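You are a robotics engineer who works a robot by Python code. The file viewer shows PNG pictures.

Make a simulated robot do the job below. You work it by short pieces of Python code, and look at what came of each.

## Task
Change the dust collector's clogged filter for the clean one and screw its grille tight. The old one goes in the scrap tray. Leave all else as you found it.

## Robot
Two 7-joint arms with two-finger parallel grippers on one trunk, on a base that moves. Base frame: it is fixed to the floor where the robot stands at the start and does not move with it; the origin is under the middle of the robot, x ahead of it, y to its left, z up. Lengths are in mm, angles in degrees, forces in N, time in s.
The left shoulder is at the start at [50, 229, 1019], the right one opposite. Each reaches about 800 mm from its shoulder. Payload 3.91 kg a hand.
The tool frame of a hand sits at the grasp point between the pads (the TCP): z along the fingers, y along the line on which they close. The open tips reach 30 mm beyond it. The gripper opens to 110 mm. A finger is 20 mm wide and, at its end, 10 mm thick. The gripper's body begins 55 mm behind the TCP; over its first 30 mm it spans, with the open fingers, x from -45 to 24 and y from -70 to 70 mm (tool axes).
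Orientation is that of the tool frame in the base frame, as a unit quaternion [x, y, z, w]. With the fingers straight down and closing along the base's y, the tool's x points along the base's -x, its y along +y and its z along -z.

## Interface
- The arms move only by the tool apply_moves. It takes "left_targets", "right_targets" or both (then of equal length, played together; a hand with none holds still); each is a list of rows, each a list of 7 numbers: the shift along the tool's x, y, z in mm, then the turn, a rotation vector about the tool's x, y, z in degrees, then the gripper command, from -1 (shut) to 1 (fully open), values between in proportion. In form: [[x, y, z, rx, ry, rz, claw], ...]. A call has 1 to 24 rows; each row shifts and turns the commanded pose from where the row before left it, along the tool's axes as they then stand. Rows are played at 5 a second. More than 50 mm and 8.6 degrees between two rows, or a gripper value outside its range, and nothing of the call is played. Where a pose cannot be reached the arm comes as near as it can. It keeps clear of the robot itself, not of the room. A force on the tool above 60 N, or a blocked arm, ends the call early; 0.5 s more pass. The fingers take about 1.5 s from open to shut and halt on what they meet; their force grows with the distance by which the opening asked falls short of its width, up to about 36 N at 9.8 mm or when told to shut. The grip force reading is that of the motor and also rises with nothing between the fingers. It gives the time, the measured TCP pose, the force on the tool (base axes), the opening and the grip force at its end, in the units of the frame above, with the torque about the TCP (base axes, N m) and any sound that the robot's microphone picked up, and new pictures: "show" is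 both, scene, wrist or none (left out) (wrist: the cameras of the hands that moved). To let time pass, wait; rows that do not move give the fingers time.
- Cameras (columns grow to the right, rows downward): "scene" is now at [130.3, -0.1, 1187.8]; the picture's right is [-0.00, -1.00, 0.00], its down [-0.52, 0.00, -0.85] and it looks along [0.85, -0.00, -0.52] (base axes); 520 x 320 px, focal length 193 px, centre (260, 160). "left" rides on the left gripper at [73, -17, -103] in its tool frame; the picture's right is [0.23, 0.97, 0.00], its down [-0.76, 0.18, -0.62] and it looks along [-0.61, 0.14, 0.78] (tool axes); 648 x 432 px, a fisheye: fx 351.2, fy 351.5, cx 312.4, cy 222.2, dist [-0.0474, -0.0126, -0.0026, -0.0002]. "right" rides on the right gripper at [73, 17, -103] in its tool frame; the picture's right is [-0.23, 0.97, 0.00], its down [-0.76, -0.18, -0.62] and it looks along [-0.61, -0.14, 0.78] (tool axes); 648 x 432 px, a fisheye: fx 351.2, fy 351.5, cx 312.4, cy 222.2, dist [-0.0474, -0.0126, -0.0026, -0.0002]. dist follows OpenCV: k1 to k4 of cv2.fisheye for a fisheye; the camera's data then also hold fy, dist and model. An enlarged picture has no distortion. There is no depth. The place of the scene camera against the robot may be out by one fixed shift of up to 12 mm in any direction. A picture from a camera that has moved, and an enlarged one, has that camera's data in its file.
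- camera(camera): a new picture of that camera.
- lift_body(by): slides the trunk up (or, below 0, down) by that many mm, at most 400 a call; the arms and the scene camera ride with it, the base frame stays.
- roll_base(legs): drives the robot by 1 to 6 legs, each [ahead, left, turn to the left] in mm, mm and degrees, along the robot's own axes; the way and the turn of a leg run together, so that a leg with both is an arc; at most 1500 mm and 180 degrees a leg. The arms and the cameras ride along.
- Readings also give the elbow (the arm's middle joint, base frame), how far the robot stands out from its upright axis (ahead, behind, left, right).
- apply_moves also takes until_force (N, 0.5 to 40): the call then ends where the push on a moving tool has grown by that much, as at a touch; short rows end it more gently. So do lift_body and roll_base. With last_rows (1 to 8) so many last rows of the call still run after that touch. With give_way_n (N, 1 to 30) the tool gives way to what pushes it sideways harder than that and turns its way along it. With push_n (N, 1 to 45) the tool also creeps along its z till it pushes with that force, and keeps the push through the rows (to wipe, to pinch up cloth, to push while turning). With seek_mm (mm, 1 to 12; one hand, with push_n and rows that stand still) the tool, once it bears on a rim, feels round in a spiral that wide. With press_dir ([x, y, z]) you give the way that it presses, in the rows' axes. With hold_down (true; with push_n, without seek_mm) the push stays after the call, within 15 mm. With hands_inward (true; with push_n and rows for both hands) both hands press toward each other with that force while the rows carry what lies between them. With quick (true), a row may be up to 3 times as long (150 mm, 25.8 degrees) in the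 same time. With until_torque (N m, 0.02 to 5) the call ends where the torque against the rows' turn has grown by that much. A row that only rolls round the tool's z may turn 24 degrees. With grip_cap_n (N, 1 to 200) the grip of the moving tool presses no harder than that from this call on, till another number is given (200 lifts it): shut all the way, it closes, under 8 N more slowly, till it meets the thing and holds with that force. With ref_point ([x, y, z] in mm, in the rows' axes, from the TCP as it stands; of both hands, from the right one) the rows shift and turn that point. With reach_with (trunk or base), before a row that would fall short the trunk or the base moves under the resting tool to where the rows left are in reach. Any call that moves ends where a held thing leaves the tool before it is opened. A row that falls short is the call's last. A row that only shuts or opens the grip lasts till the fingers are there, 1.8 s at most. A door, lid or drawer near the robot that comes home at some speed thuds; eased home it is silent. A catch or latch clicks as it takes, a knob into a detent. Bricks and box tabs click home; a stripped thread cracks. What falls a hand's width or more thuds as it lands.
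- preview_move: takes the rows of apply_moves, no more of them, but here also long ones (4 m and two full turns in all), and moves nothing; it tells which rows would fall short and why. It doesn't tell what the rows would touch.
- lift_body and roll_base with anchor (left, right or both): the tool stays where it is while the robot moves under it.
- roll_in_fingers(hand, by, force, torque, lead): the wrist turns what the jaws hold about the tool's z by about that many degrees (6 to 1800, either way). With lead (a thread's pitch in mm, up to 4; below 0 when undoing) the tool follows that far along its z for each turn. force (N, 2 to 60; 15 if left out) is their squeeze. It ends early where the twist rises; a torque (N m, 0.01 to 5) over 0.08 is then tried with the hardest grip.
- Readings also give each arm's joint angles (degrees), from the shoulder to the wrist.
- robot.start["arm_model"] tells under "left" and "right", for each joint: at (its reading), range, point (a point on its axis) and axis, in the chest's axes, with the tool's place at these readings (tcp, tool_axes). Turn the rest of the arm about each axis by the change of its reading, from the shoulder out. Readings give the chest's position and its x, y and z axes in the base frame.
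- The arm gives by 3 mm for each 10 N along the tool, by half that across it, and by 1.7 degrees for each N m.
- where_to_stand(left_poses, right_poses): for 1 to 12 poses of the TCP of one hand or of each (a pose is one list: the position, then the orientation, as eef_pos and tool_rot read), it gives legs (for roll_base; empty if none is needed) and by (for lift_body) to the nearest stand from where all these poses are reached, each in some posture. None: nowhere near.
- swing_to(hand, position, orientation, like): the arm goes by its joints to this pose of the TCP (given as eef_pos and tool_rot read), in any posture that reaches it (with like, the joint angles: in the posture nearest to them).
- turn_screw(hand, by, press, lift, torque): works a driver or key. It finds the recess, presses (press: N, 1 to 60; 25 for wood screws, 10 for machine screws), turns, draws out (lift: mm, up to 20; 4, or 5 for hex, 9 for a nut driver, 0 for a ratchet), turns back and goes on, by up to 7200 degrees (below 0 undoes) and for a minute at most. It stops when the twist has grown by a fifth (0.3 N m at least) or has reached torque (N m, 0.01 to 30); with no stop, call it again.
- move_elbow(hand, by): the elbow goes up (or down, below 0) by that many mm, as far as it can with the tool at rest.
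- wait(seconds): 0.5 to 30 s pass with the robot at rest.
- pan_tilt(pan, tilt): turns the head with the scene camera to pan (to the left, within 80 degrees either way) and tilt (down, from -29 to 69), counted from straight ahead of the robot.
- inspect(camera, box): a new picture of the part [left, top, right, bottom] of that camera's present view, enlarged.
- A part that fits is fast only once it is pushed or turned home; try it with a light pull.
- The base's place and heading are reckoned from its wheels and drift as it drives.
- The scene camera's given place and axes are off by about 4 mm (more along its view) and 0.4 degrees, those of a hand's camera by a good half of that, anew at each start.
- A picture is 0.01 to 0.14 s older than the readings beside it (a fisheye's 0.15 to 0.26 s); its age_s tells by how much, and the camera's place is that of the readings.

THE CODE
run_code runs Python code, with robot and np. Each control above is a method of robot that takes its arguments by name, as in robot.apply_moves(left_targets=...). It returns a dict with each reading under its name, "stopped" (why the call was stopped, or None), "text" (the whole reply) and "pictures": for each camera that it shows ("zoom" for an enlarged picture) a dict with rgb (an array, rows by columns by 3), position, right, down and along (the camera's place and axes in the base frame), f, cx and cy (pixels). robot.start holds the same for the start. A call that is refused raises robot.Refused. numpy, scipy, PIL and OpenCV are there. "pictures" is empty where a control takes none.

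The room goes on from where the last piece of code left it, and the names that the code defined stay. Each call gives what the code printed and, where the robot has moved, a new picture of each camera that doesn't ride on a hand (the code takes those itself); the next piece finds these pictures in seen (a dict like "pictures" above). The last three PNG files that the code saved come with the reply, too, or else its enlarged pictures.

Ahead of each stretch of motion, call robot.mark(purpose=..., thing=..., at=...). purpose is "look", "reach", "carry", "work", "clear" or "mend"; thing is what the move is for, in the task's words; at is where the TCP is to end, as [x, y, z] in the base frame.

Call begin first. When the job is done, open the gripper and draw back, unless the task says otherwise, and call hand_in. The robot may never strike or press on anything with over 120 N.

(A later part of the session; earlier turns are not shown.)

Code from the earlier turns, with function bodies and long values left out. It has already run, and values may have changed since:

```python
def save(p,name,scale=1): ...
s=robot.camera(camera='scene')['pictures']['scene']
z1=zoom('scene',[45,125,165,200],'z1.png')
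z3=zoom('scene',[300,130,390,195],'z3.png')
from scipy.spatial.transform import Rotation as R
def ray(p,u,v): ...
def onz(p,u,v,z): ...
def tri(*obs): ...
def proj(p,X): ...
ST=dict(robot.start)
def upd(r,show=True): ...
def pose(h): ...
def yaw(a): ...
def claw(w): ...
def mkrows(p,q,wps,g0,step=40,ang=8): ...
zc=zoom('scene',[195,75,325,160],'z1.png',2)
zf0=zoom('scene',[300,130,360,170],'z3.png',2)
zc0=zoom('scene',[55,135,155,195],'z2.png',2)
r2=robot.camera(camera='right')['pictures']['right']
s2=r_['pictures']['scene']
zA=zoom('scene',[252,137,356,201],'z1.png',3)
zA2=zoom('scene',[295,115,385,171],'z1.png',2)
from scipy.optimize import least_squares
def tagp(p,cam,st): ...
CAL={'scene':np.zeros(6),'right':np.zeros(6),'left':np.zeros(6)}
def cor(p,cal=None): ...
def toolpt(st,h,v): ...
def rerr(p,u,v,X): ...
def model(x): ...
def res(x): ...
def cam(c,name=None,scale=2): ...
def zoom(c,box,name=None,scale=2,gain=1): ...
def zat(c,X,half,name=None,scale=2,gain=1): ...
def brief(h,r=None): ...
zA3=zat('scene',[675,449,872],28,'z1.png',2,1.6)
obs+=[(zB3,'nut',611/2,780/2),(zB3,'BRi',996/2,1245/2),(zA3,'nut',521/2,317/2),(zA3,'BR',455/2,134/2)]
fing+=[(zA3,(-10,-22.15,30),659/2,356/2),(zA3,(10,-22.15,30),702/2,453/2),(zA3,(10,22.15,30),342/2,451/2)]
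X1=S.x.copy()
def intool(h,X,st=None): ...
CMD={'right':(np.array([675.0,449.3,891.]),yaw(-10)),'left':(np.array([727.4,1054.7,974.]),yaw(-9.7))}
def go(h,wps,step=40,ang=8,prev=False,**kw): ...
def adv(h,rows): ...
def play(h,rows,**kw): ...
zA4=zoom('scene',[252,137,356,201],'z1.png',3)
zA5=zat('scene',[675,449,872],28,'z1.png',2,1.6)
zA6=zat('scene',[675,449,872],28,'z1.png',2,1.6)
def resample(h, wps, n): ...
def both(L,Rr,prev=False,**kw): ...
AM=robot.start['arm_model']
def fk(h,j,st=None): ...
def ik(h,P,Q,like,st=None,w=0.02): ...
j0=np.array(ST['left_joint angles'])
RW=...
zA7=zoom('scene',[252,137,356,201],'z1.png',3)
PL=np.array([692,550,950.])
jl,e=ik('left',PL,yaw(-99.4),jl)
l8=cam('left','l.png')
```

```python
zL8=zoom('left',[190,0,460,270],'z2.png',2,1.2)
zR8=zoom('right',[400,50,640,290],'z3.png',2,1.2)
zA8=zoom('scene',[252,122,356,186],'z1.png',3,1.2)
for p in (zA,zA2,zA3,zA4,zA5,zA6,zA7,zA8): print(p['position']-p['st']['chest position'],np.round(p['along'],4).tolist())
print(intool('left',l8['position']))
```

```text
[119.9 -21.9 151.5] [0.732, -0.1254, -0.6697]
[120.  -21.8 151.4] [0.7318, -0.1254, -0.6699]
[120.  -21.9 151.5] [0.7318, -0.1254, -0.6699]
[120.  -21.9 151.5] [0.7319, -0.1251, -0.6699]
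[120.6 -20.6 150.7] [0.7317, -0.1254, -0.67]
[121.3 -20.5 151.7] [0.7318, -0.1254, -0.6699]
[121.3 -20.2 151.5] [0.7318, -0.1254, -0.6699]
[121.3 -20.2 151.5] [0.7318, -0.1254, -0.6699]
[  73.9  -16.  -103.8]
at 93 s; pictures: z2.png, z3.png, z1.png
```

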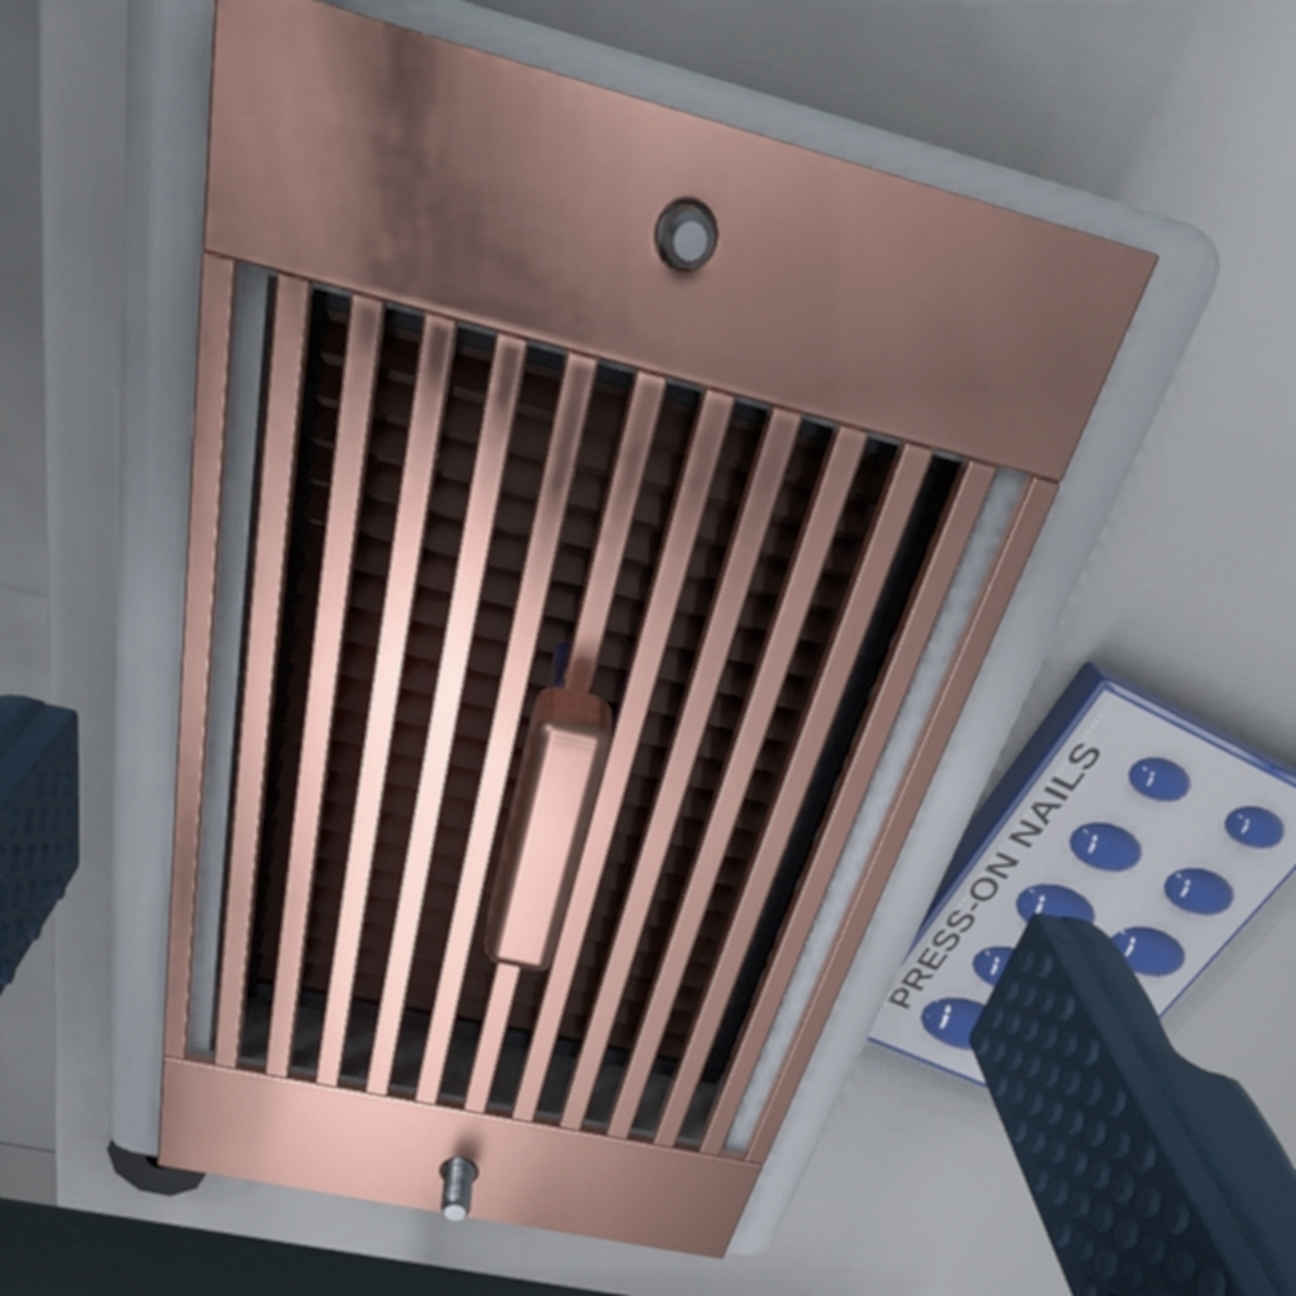

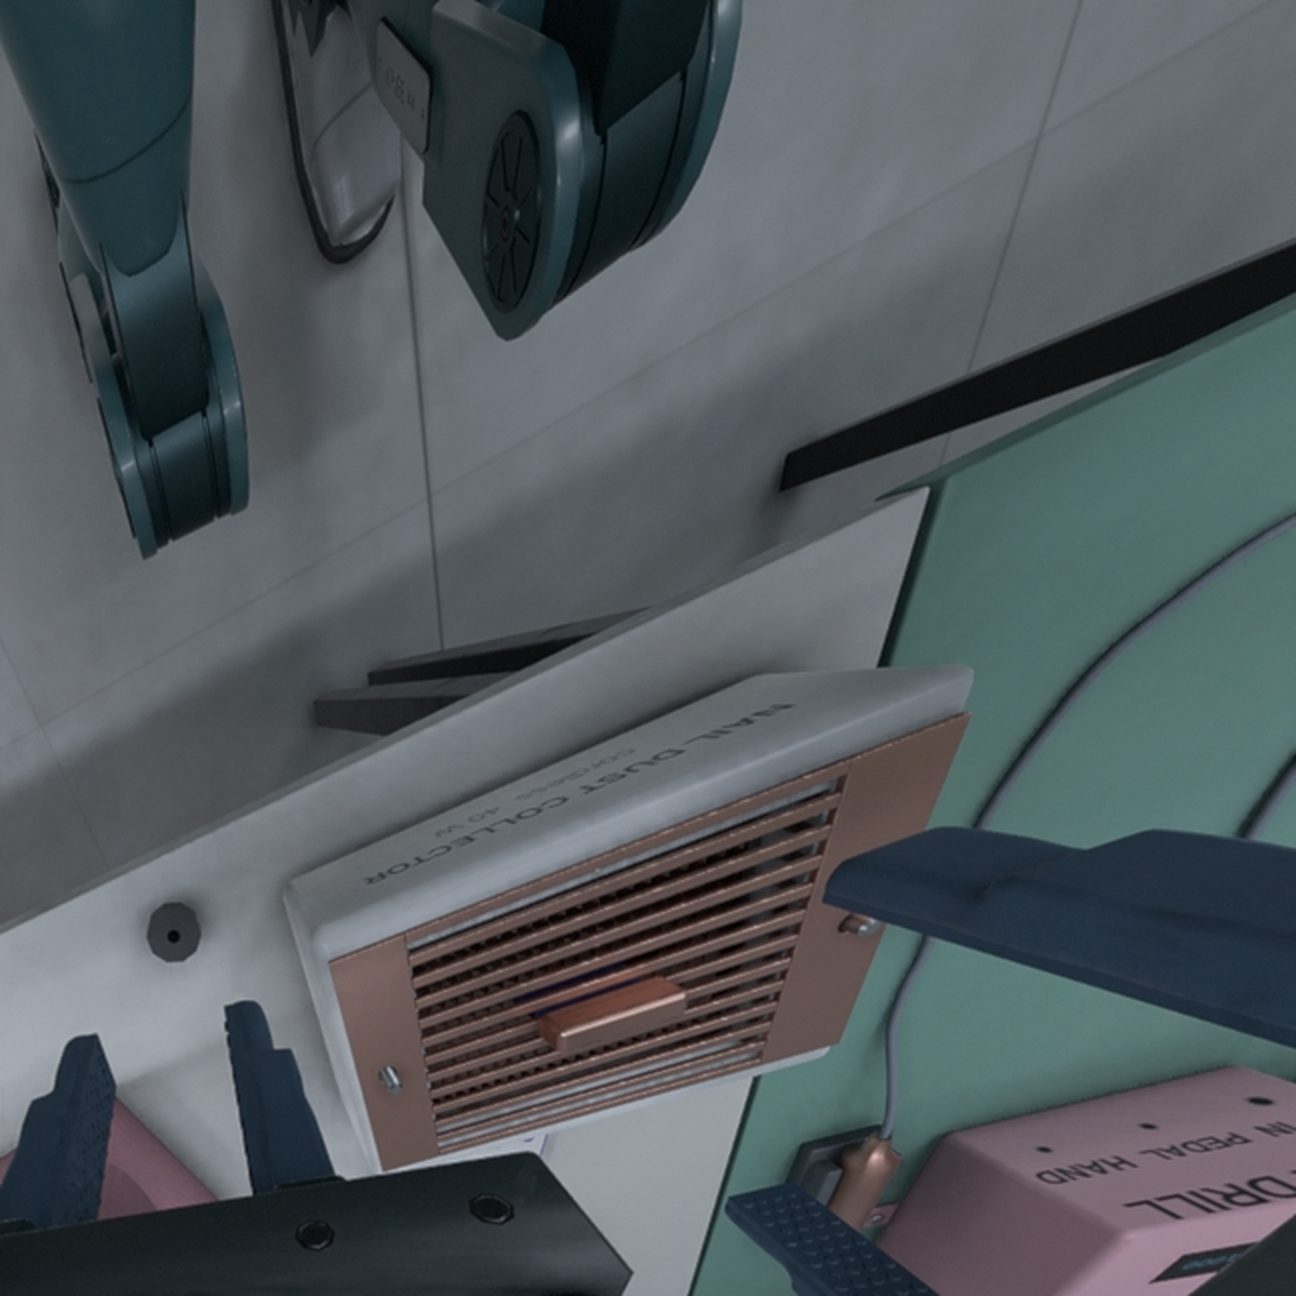

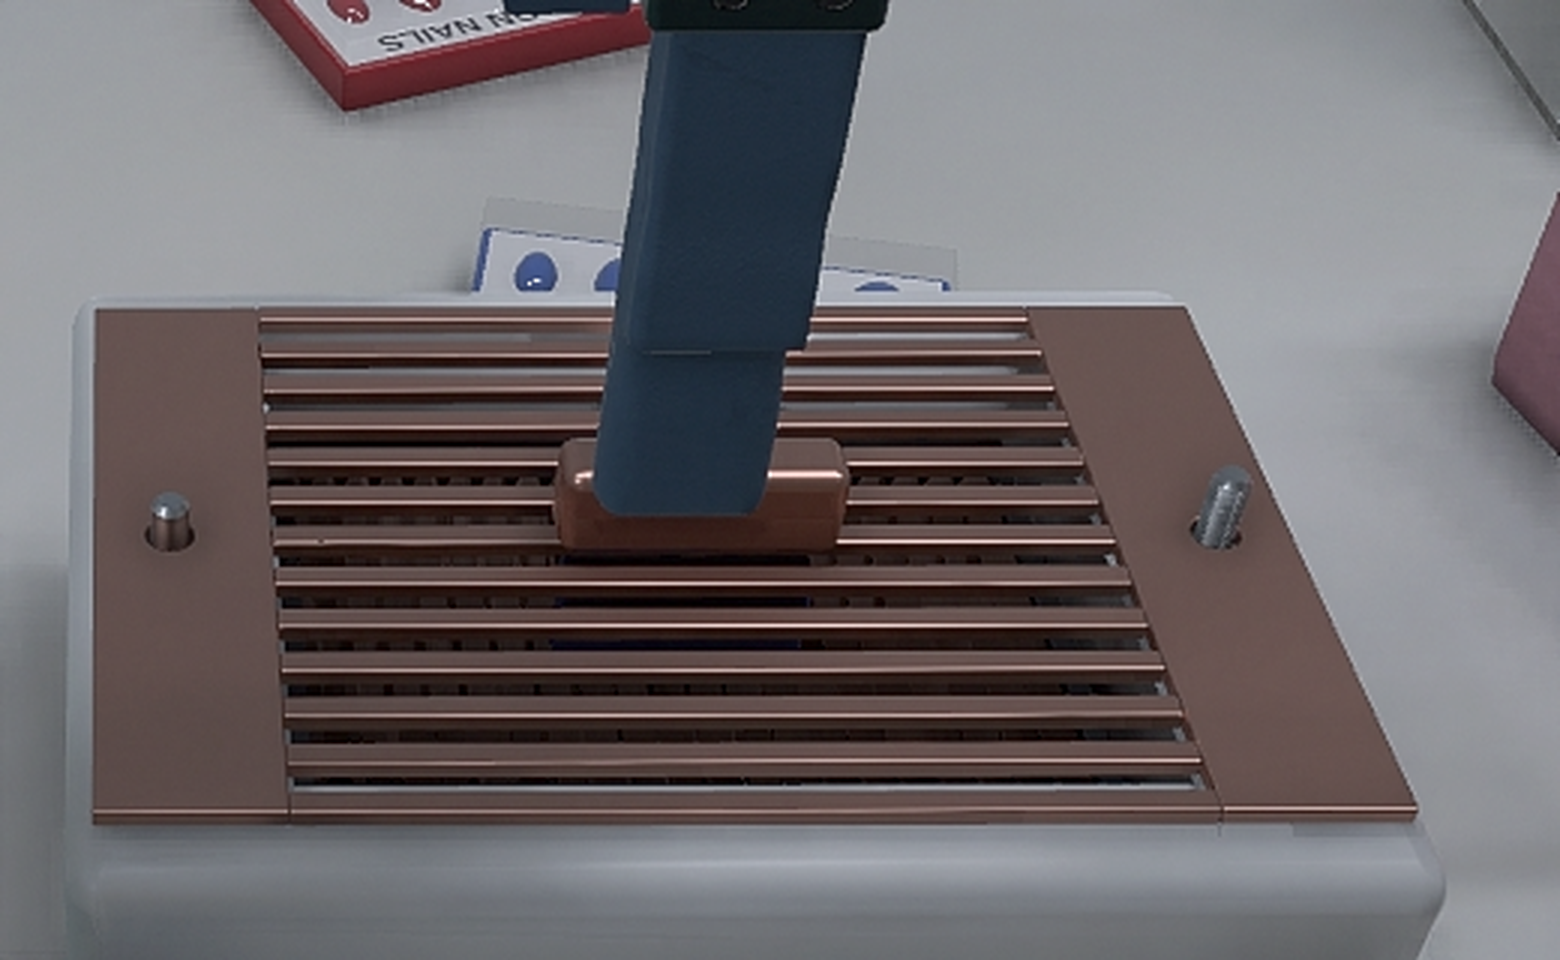

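```python
MOUNT={'left':np.array([73,-17,-103.]),'right':np.array([73,17,-103.])}
obs2=list(obs)
obs2+=[(zL8,k,u/2,v/2) for k,(u,v) in dict(BL=(1159,256),BLi=(1059,484),FLi=(205,250),FRi=(164,1055),FR=(158,1166),BRi=(762,1163),BR=(723,1258),hole=(687,234),pin=(689,240),stud=(456,1212),hole2=(459,1171)).items()]
obs2+=[(zR8,k,u/2,v/2) for k,(u,v) in dict(FL=(971,715),FR=(330,963),BR=(384,1170),BL=(839,1044),FRi=(403,936),stud=(395,1085),pin=(872,927)).items()]
obs2+=[(zA8,k,u/3,v/3) for k,(u,v) in dict(FL=(93,809),FR=(1418,806),BR=(1186,307),BL=(96,310),FLi=(289,809),FRi=(1222,806),BLi=(259,309),BRi=(1027,307),pin=(171,502),hole=(170,535),stud=(1232,476),hole2=(1216,533)).items()]
fing2=[('right',)+f for f in fing]+[('left',zL8,(10,-55,30),78/2,711/2),('left',zL8,(-10,-55,30),79/2,866/2),('left',zL8,(10,55,30),1032/2,915/2),('left',zL8,(-10,55,30),970/2,1040/2),('left',zR8,(-10,55,30),727/2,1198/2)]
keys=sorted({(o[0]['cam'],o[0]['st']['time_s']) for o in obs2}|{(f[0],f[1]['st']['time_s']) for f in fing2});print(keys)
def tcp_est(p):
    h=p['cam'];return 0.5*(np.array(p['st'][h+'_eef_pos'])+p['position']-p['frame'].apply(MOUNT[h]))
T0={}
for o in obs2:
    p=o[0]
    if p['cam']!='scene': T0[(p['cam'],p['st']['time_s'])]=tcp_est(p)
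def cor(p,cal=None,d=0,tcp=None):
    c=(cal or CAL)[p['cam']];F=p['frame'];q=dict(p)
    pos=p['position'] if p['cam']=='scene' else (tcp_est(p) if tcp is None else np.array(tcp))+F.apply(MOUNT[p['cam']])
    q['position']=pos+F.apply(c[:3])+d;Rr=R.from_rotvec(F.apply(c[3:]),degrees=True)
    for k in('right','down','along'): q[k]=Rr.apply(p[k])
    return q
def res2(x):
    cal={'scene':x[12:18],'right':x[18:24],'left':x[27:33]};M=model(x);e=[]
    M['stud']=M['nut']-[0,0,x[8]-x[33]];M['hole2']=2*x[:3]-M['hole']
    D={k:x[34+3*i:37+3*i] for i,k in enumerate(keys)};cache={}
    def cc(p):
        if id(p) not in cache: cache[id(p)]=cor(p,cal,D[(p['cam'],p['st']['time_s'])])
        return cache[id(p)]
    for p,k,u,v in obs2: e+=list(rerr(cc(p),u-.3,v-.3,M[k])/0.3)
    for h,p,t,u,v in fing2:
        t=(t[0]+np.sign(t[0])*x[24],t[1]+np.sign(t[1])*x[25],t[2]+x[26]);k=(h,p['st']['time_s'])
        e+=list(rerr(cc(p),u-.3,v-.3,T0[k]+D[k]+R.from_quat(p['st'][h+'_tool_rot']).apply(t))/0.4)
    e+=list(x[12:15]/8)+list(x[15:18]/.4)+list(x[18:21]/2)+list(x[21:24]/.25)+list(x[27:30]/2)+list(x[30:33]/.25)+list(x[10:12]/.5)+[x[24]/2,x[25]/1,x[26]/1]
    for k in keys: e+=list(D[k]/(0.5 if k[0]=='scene' else 0.8))
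    return np.array(e)
S=least_squares(res2,np.r_[X1,np.zeros(6),12,np.zeros(3*len(keys))],loss='soft_l1');print(np.round(S.x,2).tolist(),np.sqrt(np.mean(S.fun**2)))
print(np.linalg.norm(S.fun[:3*(len(obs2)+len(fing2))].reshape(-1,3),axis=1))
X2=S.x.copy();CAL={'scene':X2[12:18],'right':X2[18:24],'left':X2[27:33]};print(model(X2))
print('handle top',tri((cor(zL8),545/2,860/2),(cor(zA8),703/3,458/3)))
print('knee',tri((cor(zR8),508/2,339/2),(cor(s2),642/2.5,686/2.5)),tri((cor(zR8),147/2,557/2),(cor(l8),362/2,52/2)))
```

```text
[('left', 93.1), ('right', 11.6), ('right', 13.3), ('right', 15.6), ('right', 93.1), ('scene', 11.6), ('scene', 13.3), ('scene', 15.6), ('scene', 93.1)]
[690.0, 530.07, 858.71, -9.47, 92.99, 58.96, 65.46, 81.37, 16.1, 6.44, -0.0, 0.19, 2.8, -2.95, -9.58, 0.08, -0.48, 0.18, 3.67, 3.67, -2.39, 0.1, 0.09, 0.24, -0.5, 0.7, 0.61, 1.13, 0.74, -1.05, -0.1, 0.23, -0.22, 11.24, -0.3, -0.08, -0.03, 0.67, -0.02, -1.15, -0.1, 0.7, 1.08, -0.37, -0.99, -0.23, 0.18, 0.24, 0.36, 0.26, 0.07, -0.13, 0.01, -0.08, 0.14, -0.02, -0.02, -0.05, -0.23, 0.01, 0.01] 0.6977284340585896
[0.3 0.3 0.2 1.1 0.1 0.1 0.7 1.5 0.  0.5 0.8 0.3 0.2 0.2 0.8 0.4 0.4 0.9
 1.1 0.7 3.5 2.3 0.6 0.4 0.6 0.9 0.8 0.2 2.3 1.5 0.9 1.7 0.4 0.6 0.4 0.8
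 0.4 0.7 0.9 1.3 1.6 0.8 1.1 0.1 0.6 1.5 0.5 1.7 0.5 2.6 1.2 3.2 5.1 1.
 0.2 0.4 0.3 1.  0.1 0.6 0.5 1.1 0.5 0.3 0.7 0.3 0.7 1.8 0.8 0.9 0.8 1.4
 1.3 2.1 0.7 1.2 0.6 0.6 0.3 0.2 0.4 1.2 0.4 0.6]
{'FL': array([647.1, 631.5, 858.7]), 'FR': array([616.5, 448. , 858.7]), 'BR': array([732.9, 428.6, 858.7]), 'BL': array([763.5, 612.1, 858.7]), 'FLi': array([642.6, 604.3, 858.7]), 'FRi': array([621.1, 475.2, 858.7]), 'BRi': array([737.4, 455.8, 858.7]), 'BLi': array([758.9, 584.9, 858.7]), 'hole': array([703.4, 610.3, 858.7]), 'pin': array([703.4, 610.3, 865.2]), 'nut': array([676.7, 450. , 874.8])}
handle top (array([690.4, 529.9, 873.8]), [0.5, 0.5])
knee (array([510.4, 643.4, 659.6]), [20.6, 20.6]) (array([366.4, 512.5, 134.7]), [30.3, 30.3])
at 93 s; pictures: none, as the robot has not moved
```

```python
CMD['left']=(np.array([692,550,950.]),yaw(-99.4))
robot.mark(purpose='reach',thing='grille',at=[690.2,530,892])
play('left',resample('left',[([690.2,530,918],yaw(-99.45),claw(30),4),([690.2,530,898],None,claw(30),3),([690.2,530,892],None,claw(30),2)],9))
zL9=zoom('left',[220,90,390,260],'z2.png',1.5,1.3)
zR9=zat('right',[690,530,868],50,'z3.png',1.5,1.5)
```

```text
stopped: None ["left joints allow a turn about the tool's z of: [150.0, -190.0]"]
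left [691.  528.3 891.7] [0.0, 0.0, -99.33] F [0.1, 0.8, 0.8] M [-0.01, -0.04, 0.02] w 29.3 g 0.1 j [99.6, -4.2, -91.5, 67.3, 99.6, -91.7, -18.1] elbow [626.1, 821.9, 1070.1] chest [245.8, 698.3, 1019.5]
 cmd [690.2 530.  892. ]
at 95 s; pictures: scene, z2.png, z3.png
```

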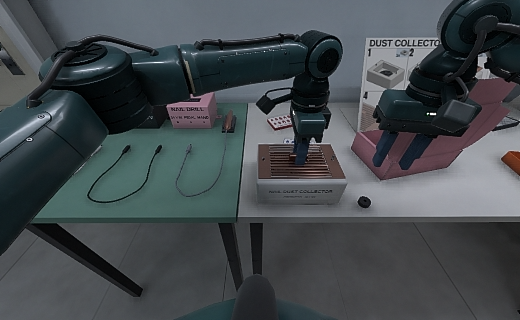

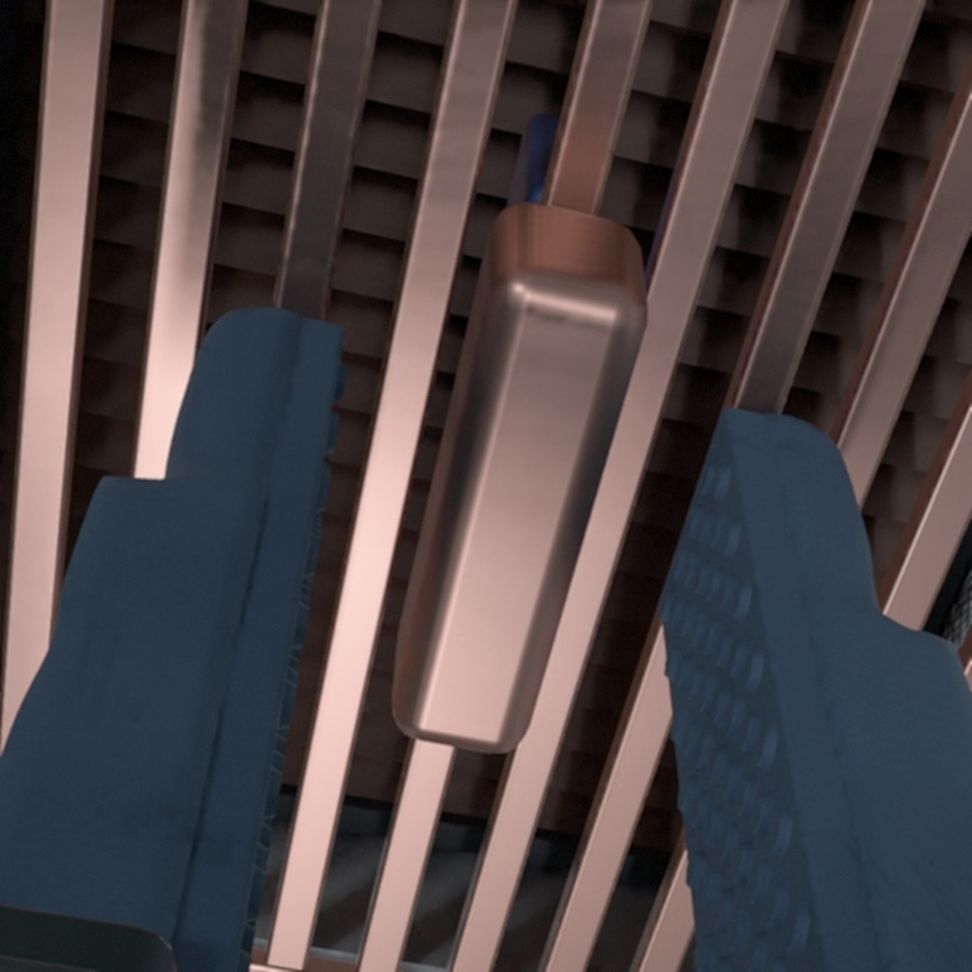

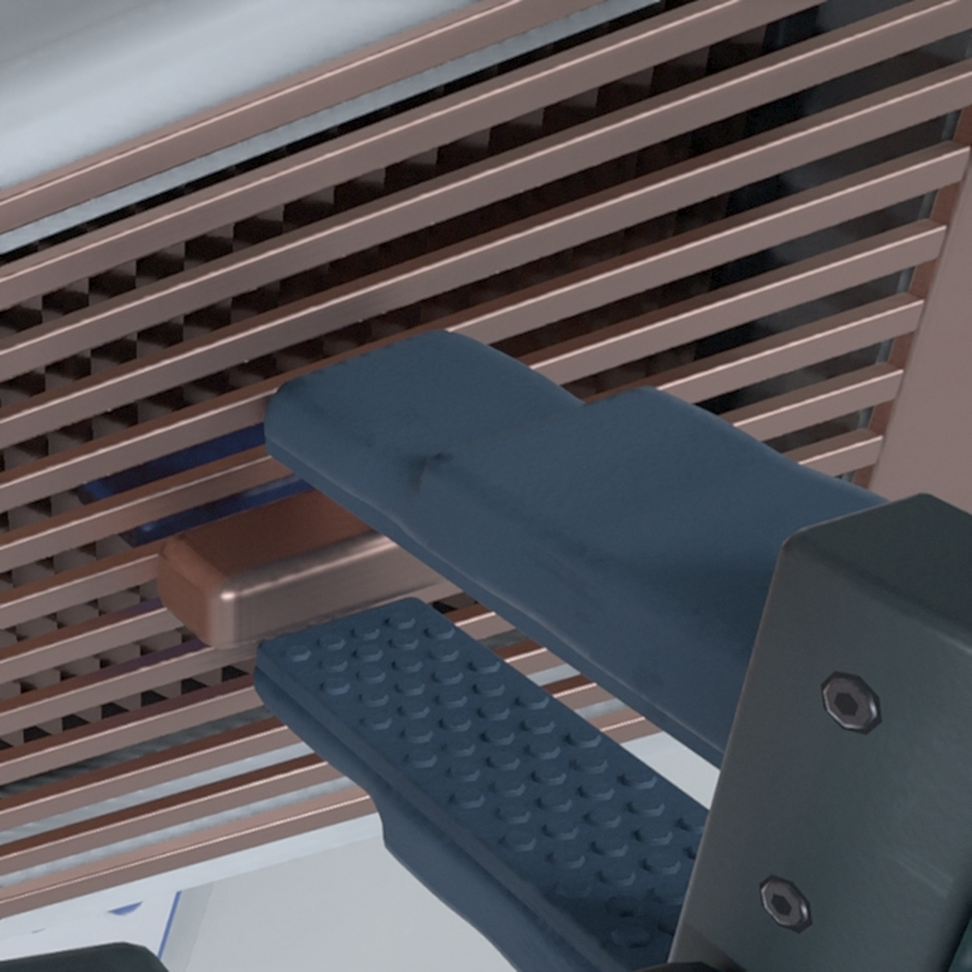

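```python
play('left',[[0,0.7,0.5,0,0,0,claw(22)],[0,0,0,0,0,0,-1],[0,0,0,0,0,0,-1]])
GR=(CMD['left'][0].copy(),CMD['left'][1]);STG=dict(ST)
refS=zoom('scene',[252,137,356,201],'z1.png',3,1.2);refP=zat('scene',[703.4,610.3,860],22);refT=zat('scene',[676.7,450,862],22)
refL=cam('left');refLz=zoom('left',[220,90,390,260]);refLw=zoom('left',[100,0,540,270]);refR=cam('right')
robot.mark(purpose='carry',thing='grille',at=[690.9,530,915])
p=CMD['left'][0]
r_=go('left',[(p+[0,0,22],None)],step=4,until_force=8)
zA10=zoom('scene',[252,122,356,186],'z2.png',3,1.2)
```

```text
stopped: None ["left joints allow a turn about the tool's z of: [150.0, -190.0]"]
left [690.2 529.2 891. ] [-0.09, 0.07, -99.33] F [-1.3, 0.3, -0.4] M [0.01, 0.01, 0.0] w 11.2 g 35.8 j [99.6, -4.3, -91.5, 67.0, 99.6, -91.8, -18.3] elbow [626.1, 821.9, 1070.1] chest [245.8, 698.3, 1019.4]
 cmd [690.9 529.9 891.5]
stopped: None ["left joints allow a turn about the tool's z of: [150.0, -210.0]"]
left [691.7 530.  913.4] [-0.09, 0.07, -99.33] F [-0.2, 0.3, -0.7] M [0.0, -0.02, -0.01] w 11.2 g 36.1 j [102.0, -4.4, -90.9, 66.1, 101.7, -93.2, -18.9] elbow [624.8, 820.7, 1081.9] chest [245.9, 698.3, 1019.8]
 cmd [690.9 529.9 913.5]
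at 98 s; pictures: scene, z1.png, z2.png
```

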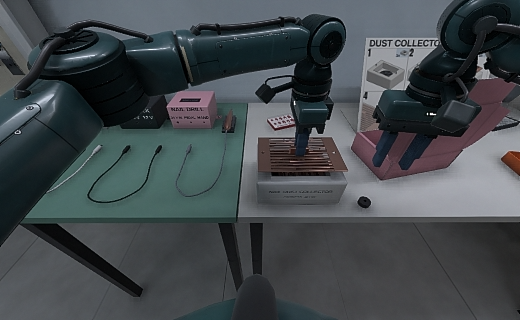

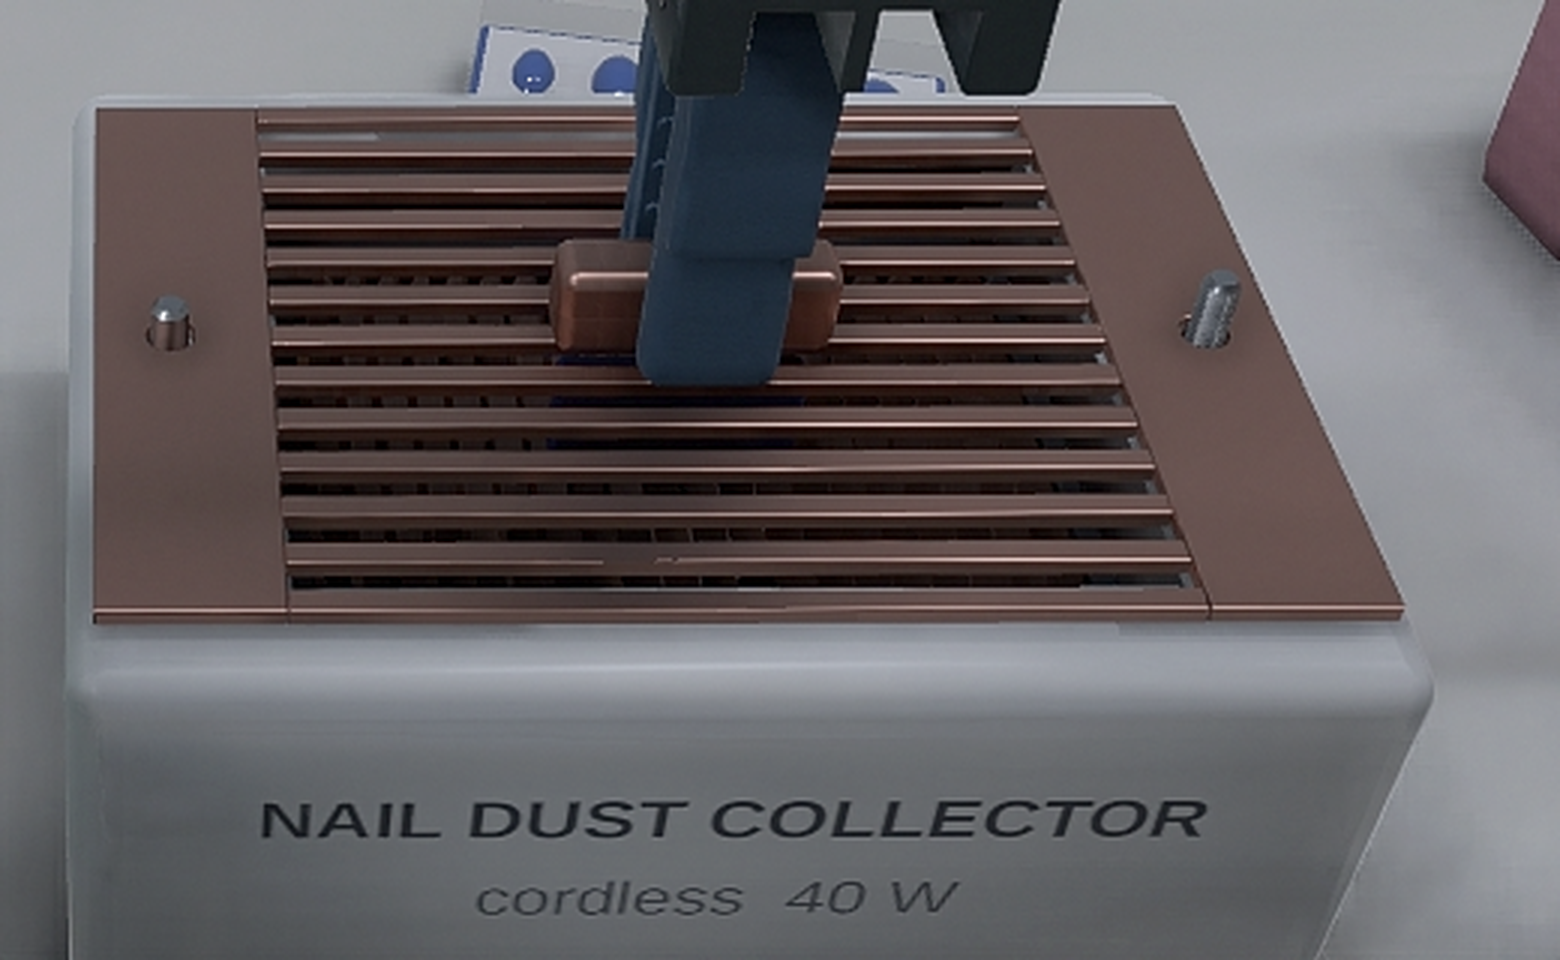

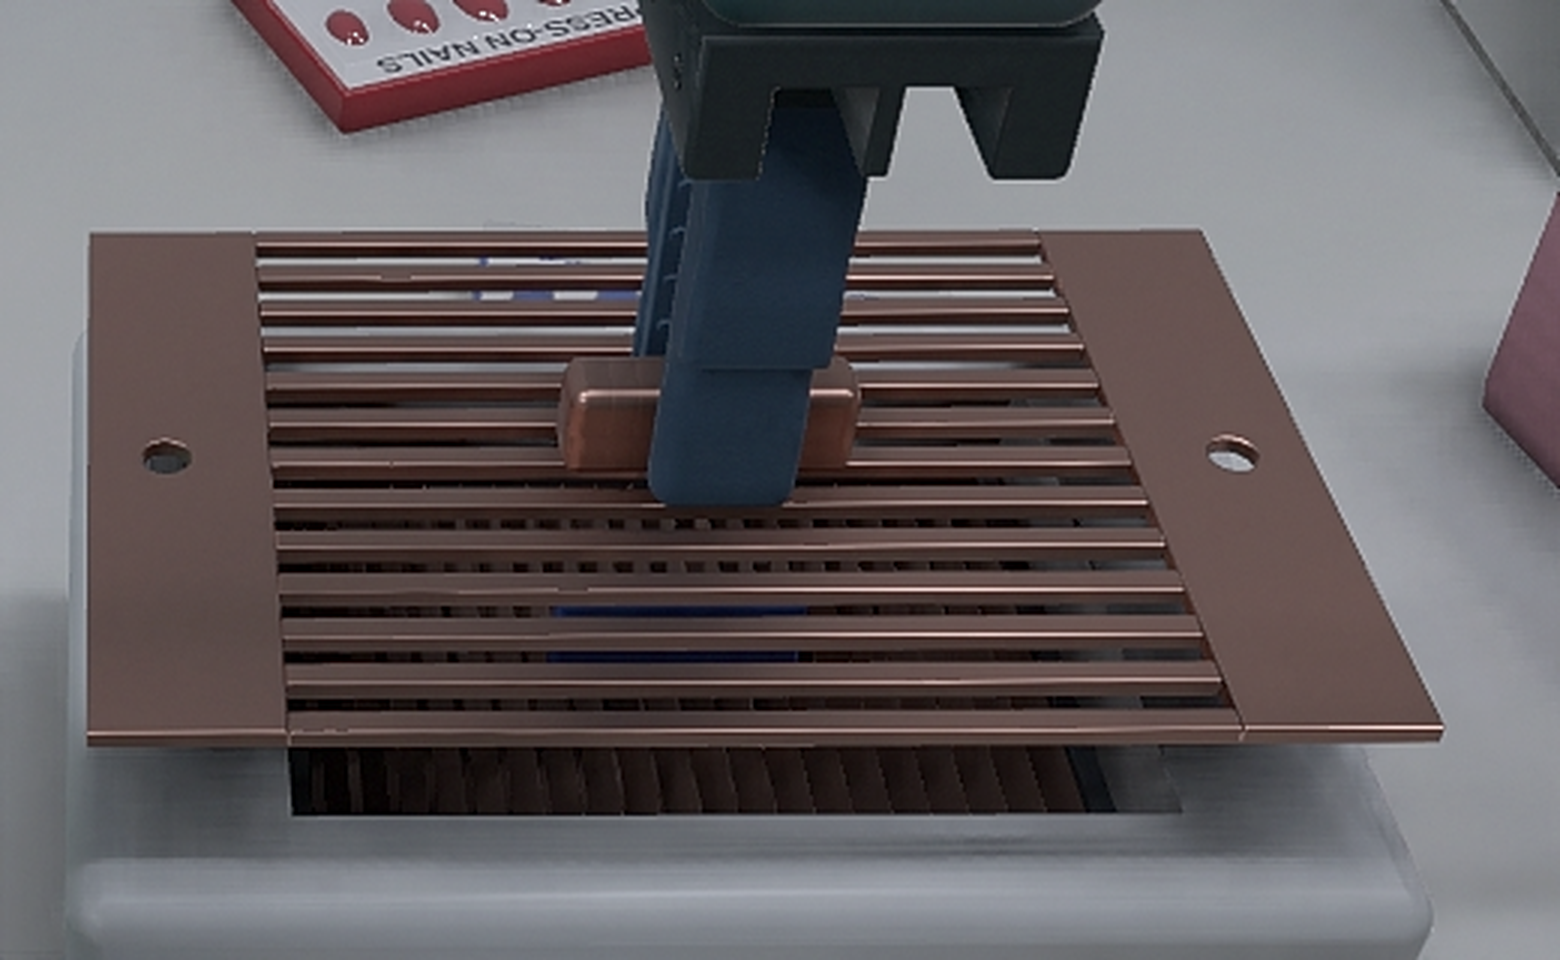

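```python
TH=-9.6;TF=R.from_euler('z',TH,degrees=True)
def rel(a,l,z):
    x,y,h=ST['robot x, y, heading'];return np.array([x,y,0])+R.from_euler('z',h,degrees=True).apply([a,l,z])
def torel(P):
    x,y,h=ST['robot x, y, heading'];return R.from_euler('z',-h,degrees=True).apply(np.array(P)-[x,y,0])
ST0=dict(robot.start)
for p in (s,z1,z3,zf0,zc0,zc): tagp(p,'scene',ST0)
print('grille from start',[onz(cor(zc0),u/2,v/2,858.7) for u,v in[(62,293),(604,349),(886,156),(409,115)]])
for n,(u,v) in dict(edgeM=(800,655),edgeR=(1500,758),filt1=(962,473),filt2=(1050,468),filt3=(937,440),pinkL=(516,540),pinkR=(708,535),trayFL=(847,618),trayFR=(1043,657),cardR=(905,473),card2L=(1088,476),black=(1208,587)).items():
    P=onz(cor(s),u/3,v/3,780);print(n,P,torel(P))
print('wood',torel(onz(cor(s),1500/3,765/3,780)),torel(onz(r2,100/2,320/2,780)),torel(onz(r2,22/2,0,780)))
PARK=rel(330,190,960);print(PARK)
LW=[([695,580,945],yaw(-99.45),-1,3),(PARK,yaw(-99.45),-1,9),(PARK,None,-1,2)]
RW=[([585,395,945],yaw(-20),claw(30),2),([620,430,950],yaw(-58),claw(30),6),([690,530,945],yaw(-99.45),claw(30),6)]
both(LW,RW,prev=True)
zk=zoom('left',[0,0,220,220],'z1.png',1.5,1.5)
zk2=zoom('right',[430,0,648,218],'z2.png',1.5,1.5)
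```

```text
grille from start [array([645.8, 622.6, 858.7]), array([615.4, 439.1, 858.7]), array([733.7, 420.9, 858.7]), array([764.2, 605.2, 858.7])]
edgeM [492.2 -19.1 780. ] [ 364.3 -663.9  780. ]
edgeR [ 395.  -533.4  780. ] [  355.1 -1187.1   780. ]
filt1 [ 809.7 -246.5  780. ] [ 715.5 -834.5  780. ]
filt2 [ 823.3 -370.7  780. ] [ 749.8 -954.6  780. ]
filt3 [ 906.9 -235.   780. ] [ 809.4 -806.7  780. ]
pinkL [659.8 298.3 780. ] [ 475.9 -322.7  780. ]
pinkR [669.4  81.6 780. ] [ 522.  -534.7  780. ]
trayFL [537.7 -65.1 780. ] [ 416.8 -701.5  780. ]
trayFR [ 490.3 -233.1  780. ] [ 398.4 -875.   780. ]
cardR [ 809.7 -169.5  780. ] [ 702.5 -758.6  780. ]
card2L [ 801.8 -413.   780. ] [ 735.8 -999.9  780. ]
black [ 581.8 -435.4  780. ] [  522.7 -1059.1   780. ]
wood [  348.6 -1182.3   780. ] [  367.  -1196.4   780. ] [  113.6 -1212.9   780. ]
[602.3 828.3 960. ]
every row is in reach
at 98 s; pictures: scene, z1.png, z2.png
```

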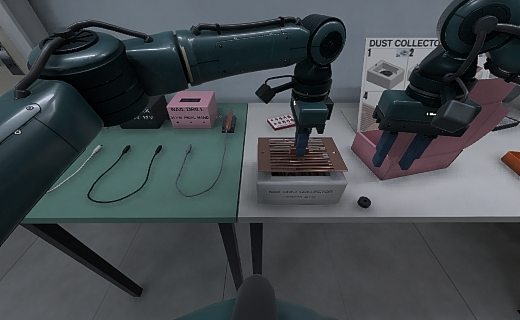

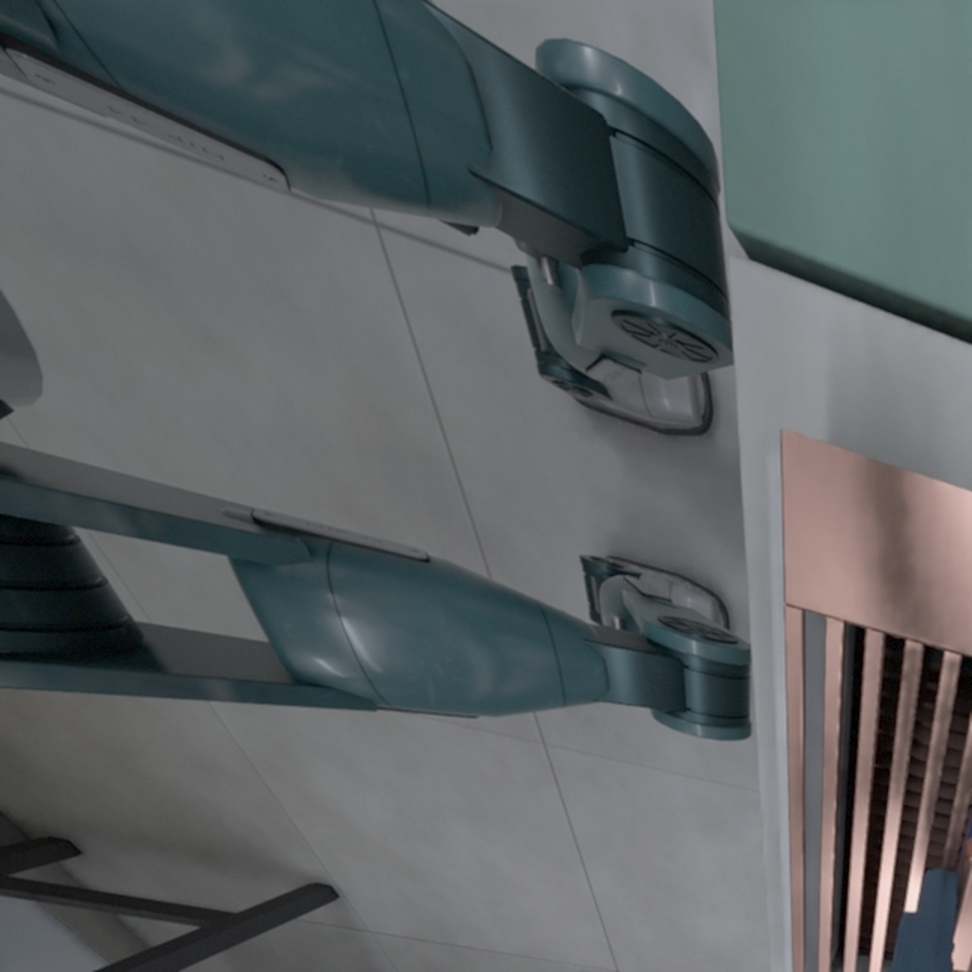

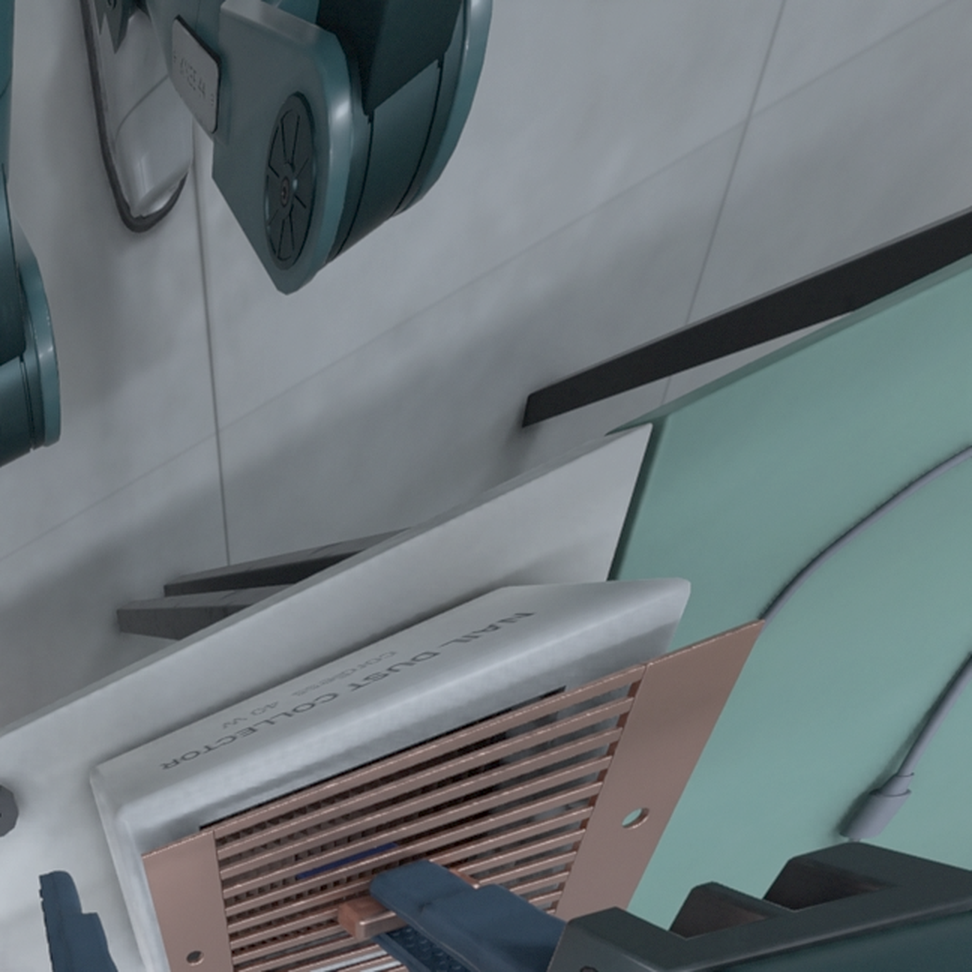

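```python
print('knee',torel(tri((cor(zk),665/1.5,338/1.5),(cor(zk2),286/1.5,190/1.5))[0]),'toe',torel(onz(cor(zk),700/1.5,432/1.5,0)))
PARK=rel(360,150,960)
LW=[([695,580,945],yaw(-99.45),-1,3),(PARK,yaw(-99.45),-1,9),(PARK,None,-1,2)]
RW=[([590,402,947],yaw(-28),claw(30),2),([625,440,950],yaw(-62),claw(30),6),([690,530,945],yaw(-99.45),claw(30),6)]
robot.mark(purpose='reach',thing='clogged filter',at=[690,530,945])
both(LW,RW)
zA11=zoom('scene',[252,137,356,201],'z1.png',3,1.4)
r11=cam('right','r.png')
zB11=zoom('right',[170,0,450,280],'z2.png',2,1.5)
```

```text
knee [167.   98.3 402.1] toe [13.3 97.2  0. ]
stopped: None ["left joints allow a turn about the tool's z of: [160.0, -190.0]", "right joints allow a turn about the tool's z of: [200.0, -140.0]"]
left [624.8 783.8 959.3] [0.07, 0.09, -99.33] F [-1.3, -0.7, -1.2] M [0.03, 0.01, -0.05] w 11.2 g 36.3 j [107.7, 44.3, -84.2, 118.7, 110.0, -99.5, -12.9] elbow [588.7, 1078.6, 1092.7] chest [245.1, 696.4, 1019.1]
right [690.5 531.  943. ] [-0.32, -0.03, -99.08] F [-0.1, -1.0, -0.4] M [-0.02, -0.02, 0.03] w 29.7 g 0.1 j [101.1, 26.7, -84.3, 91.2, -79.6, 100.4, -24.6] elbow [511.2, 296.6, 1078.2] chest [245.1, 696.4, 1019.1]
cmd [625.1 783.8 960. ] [690. 530. 945.]
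at 102 s; pictures: scene, z1.png, r.png, z2.png
```

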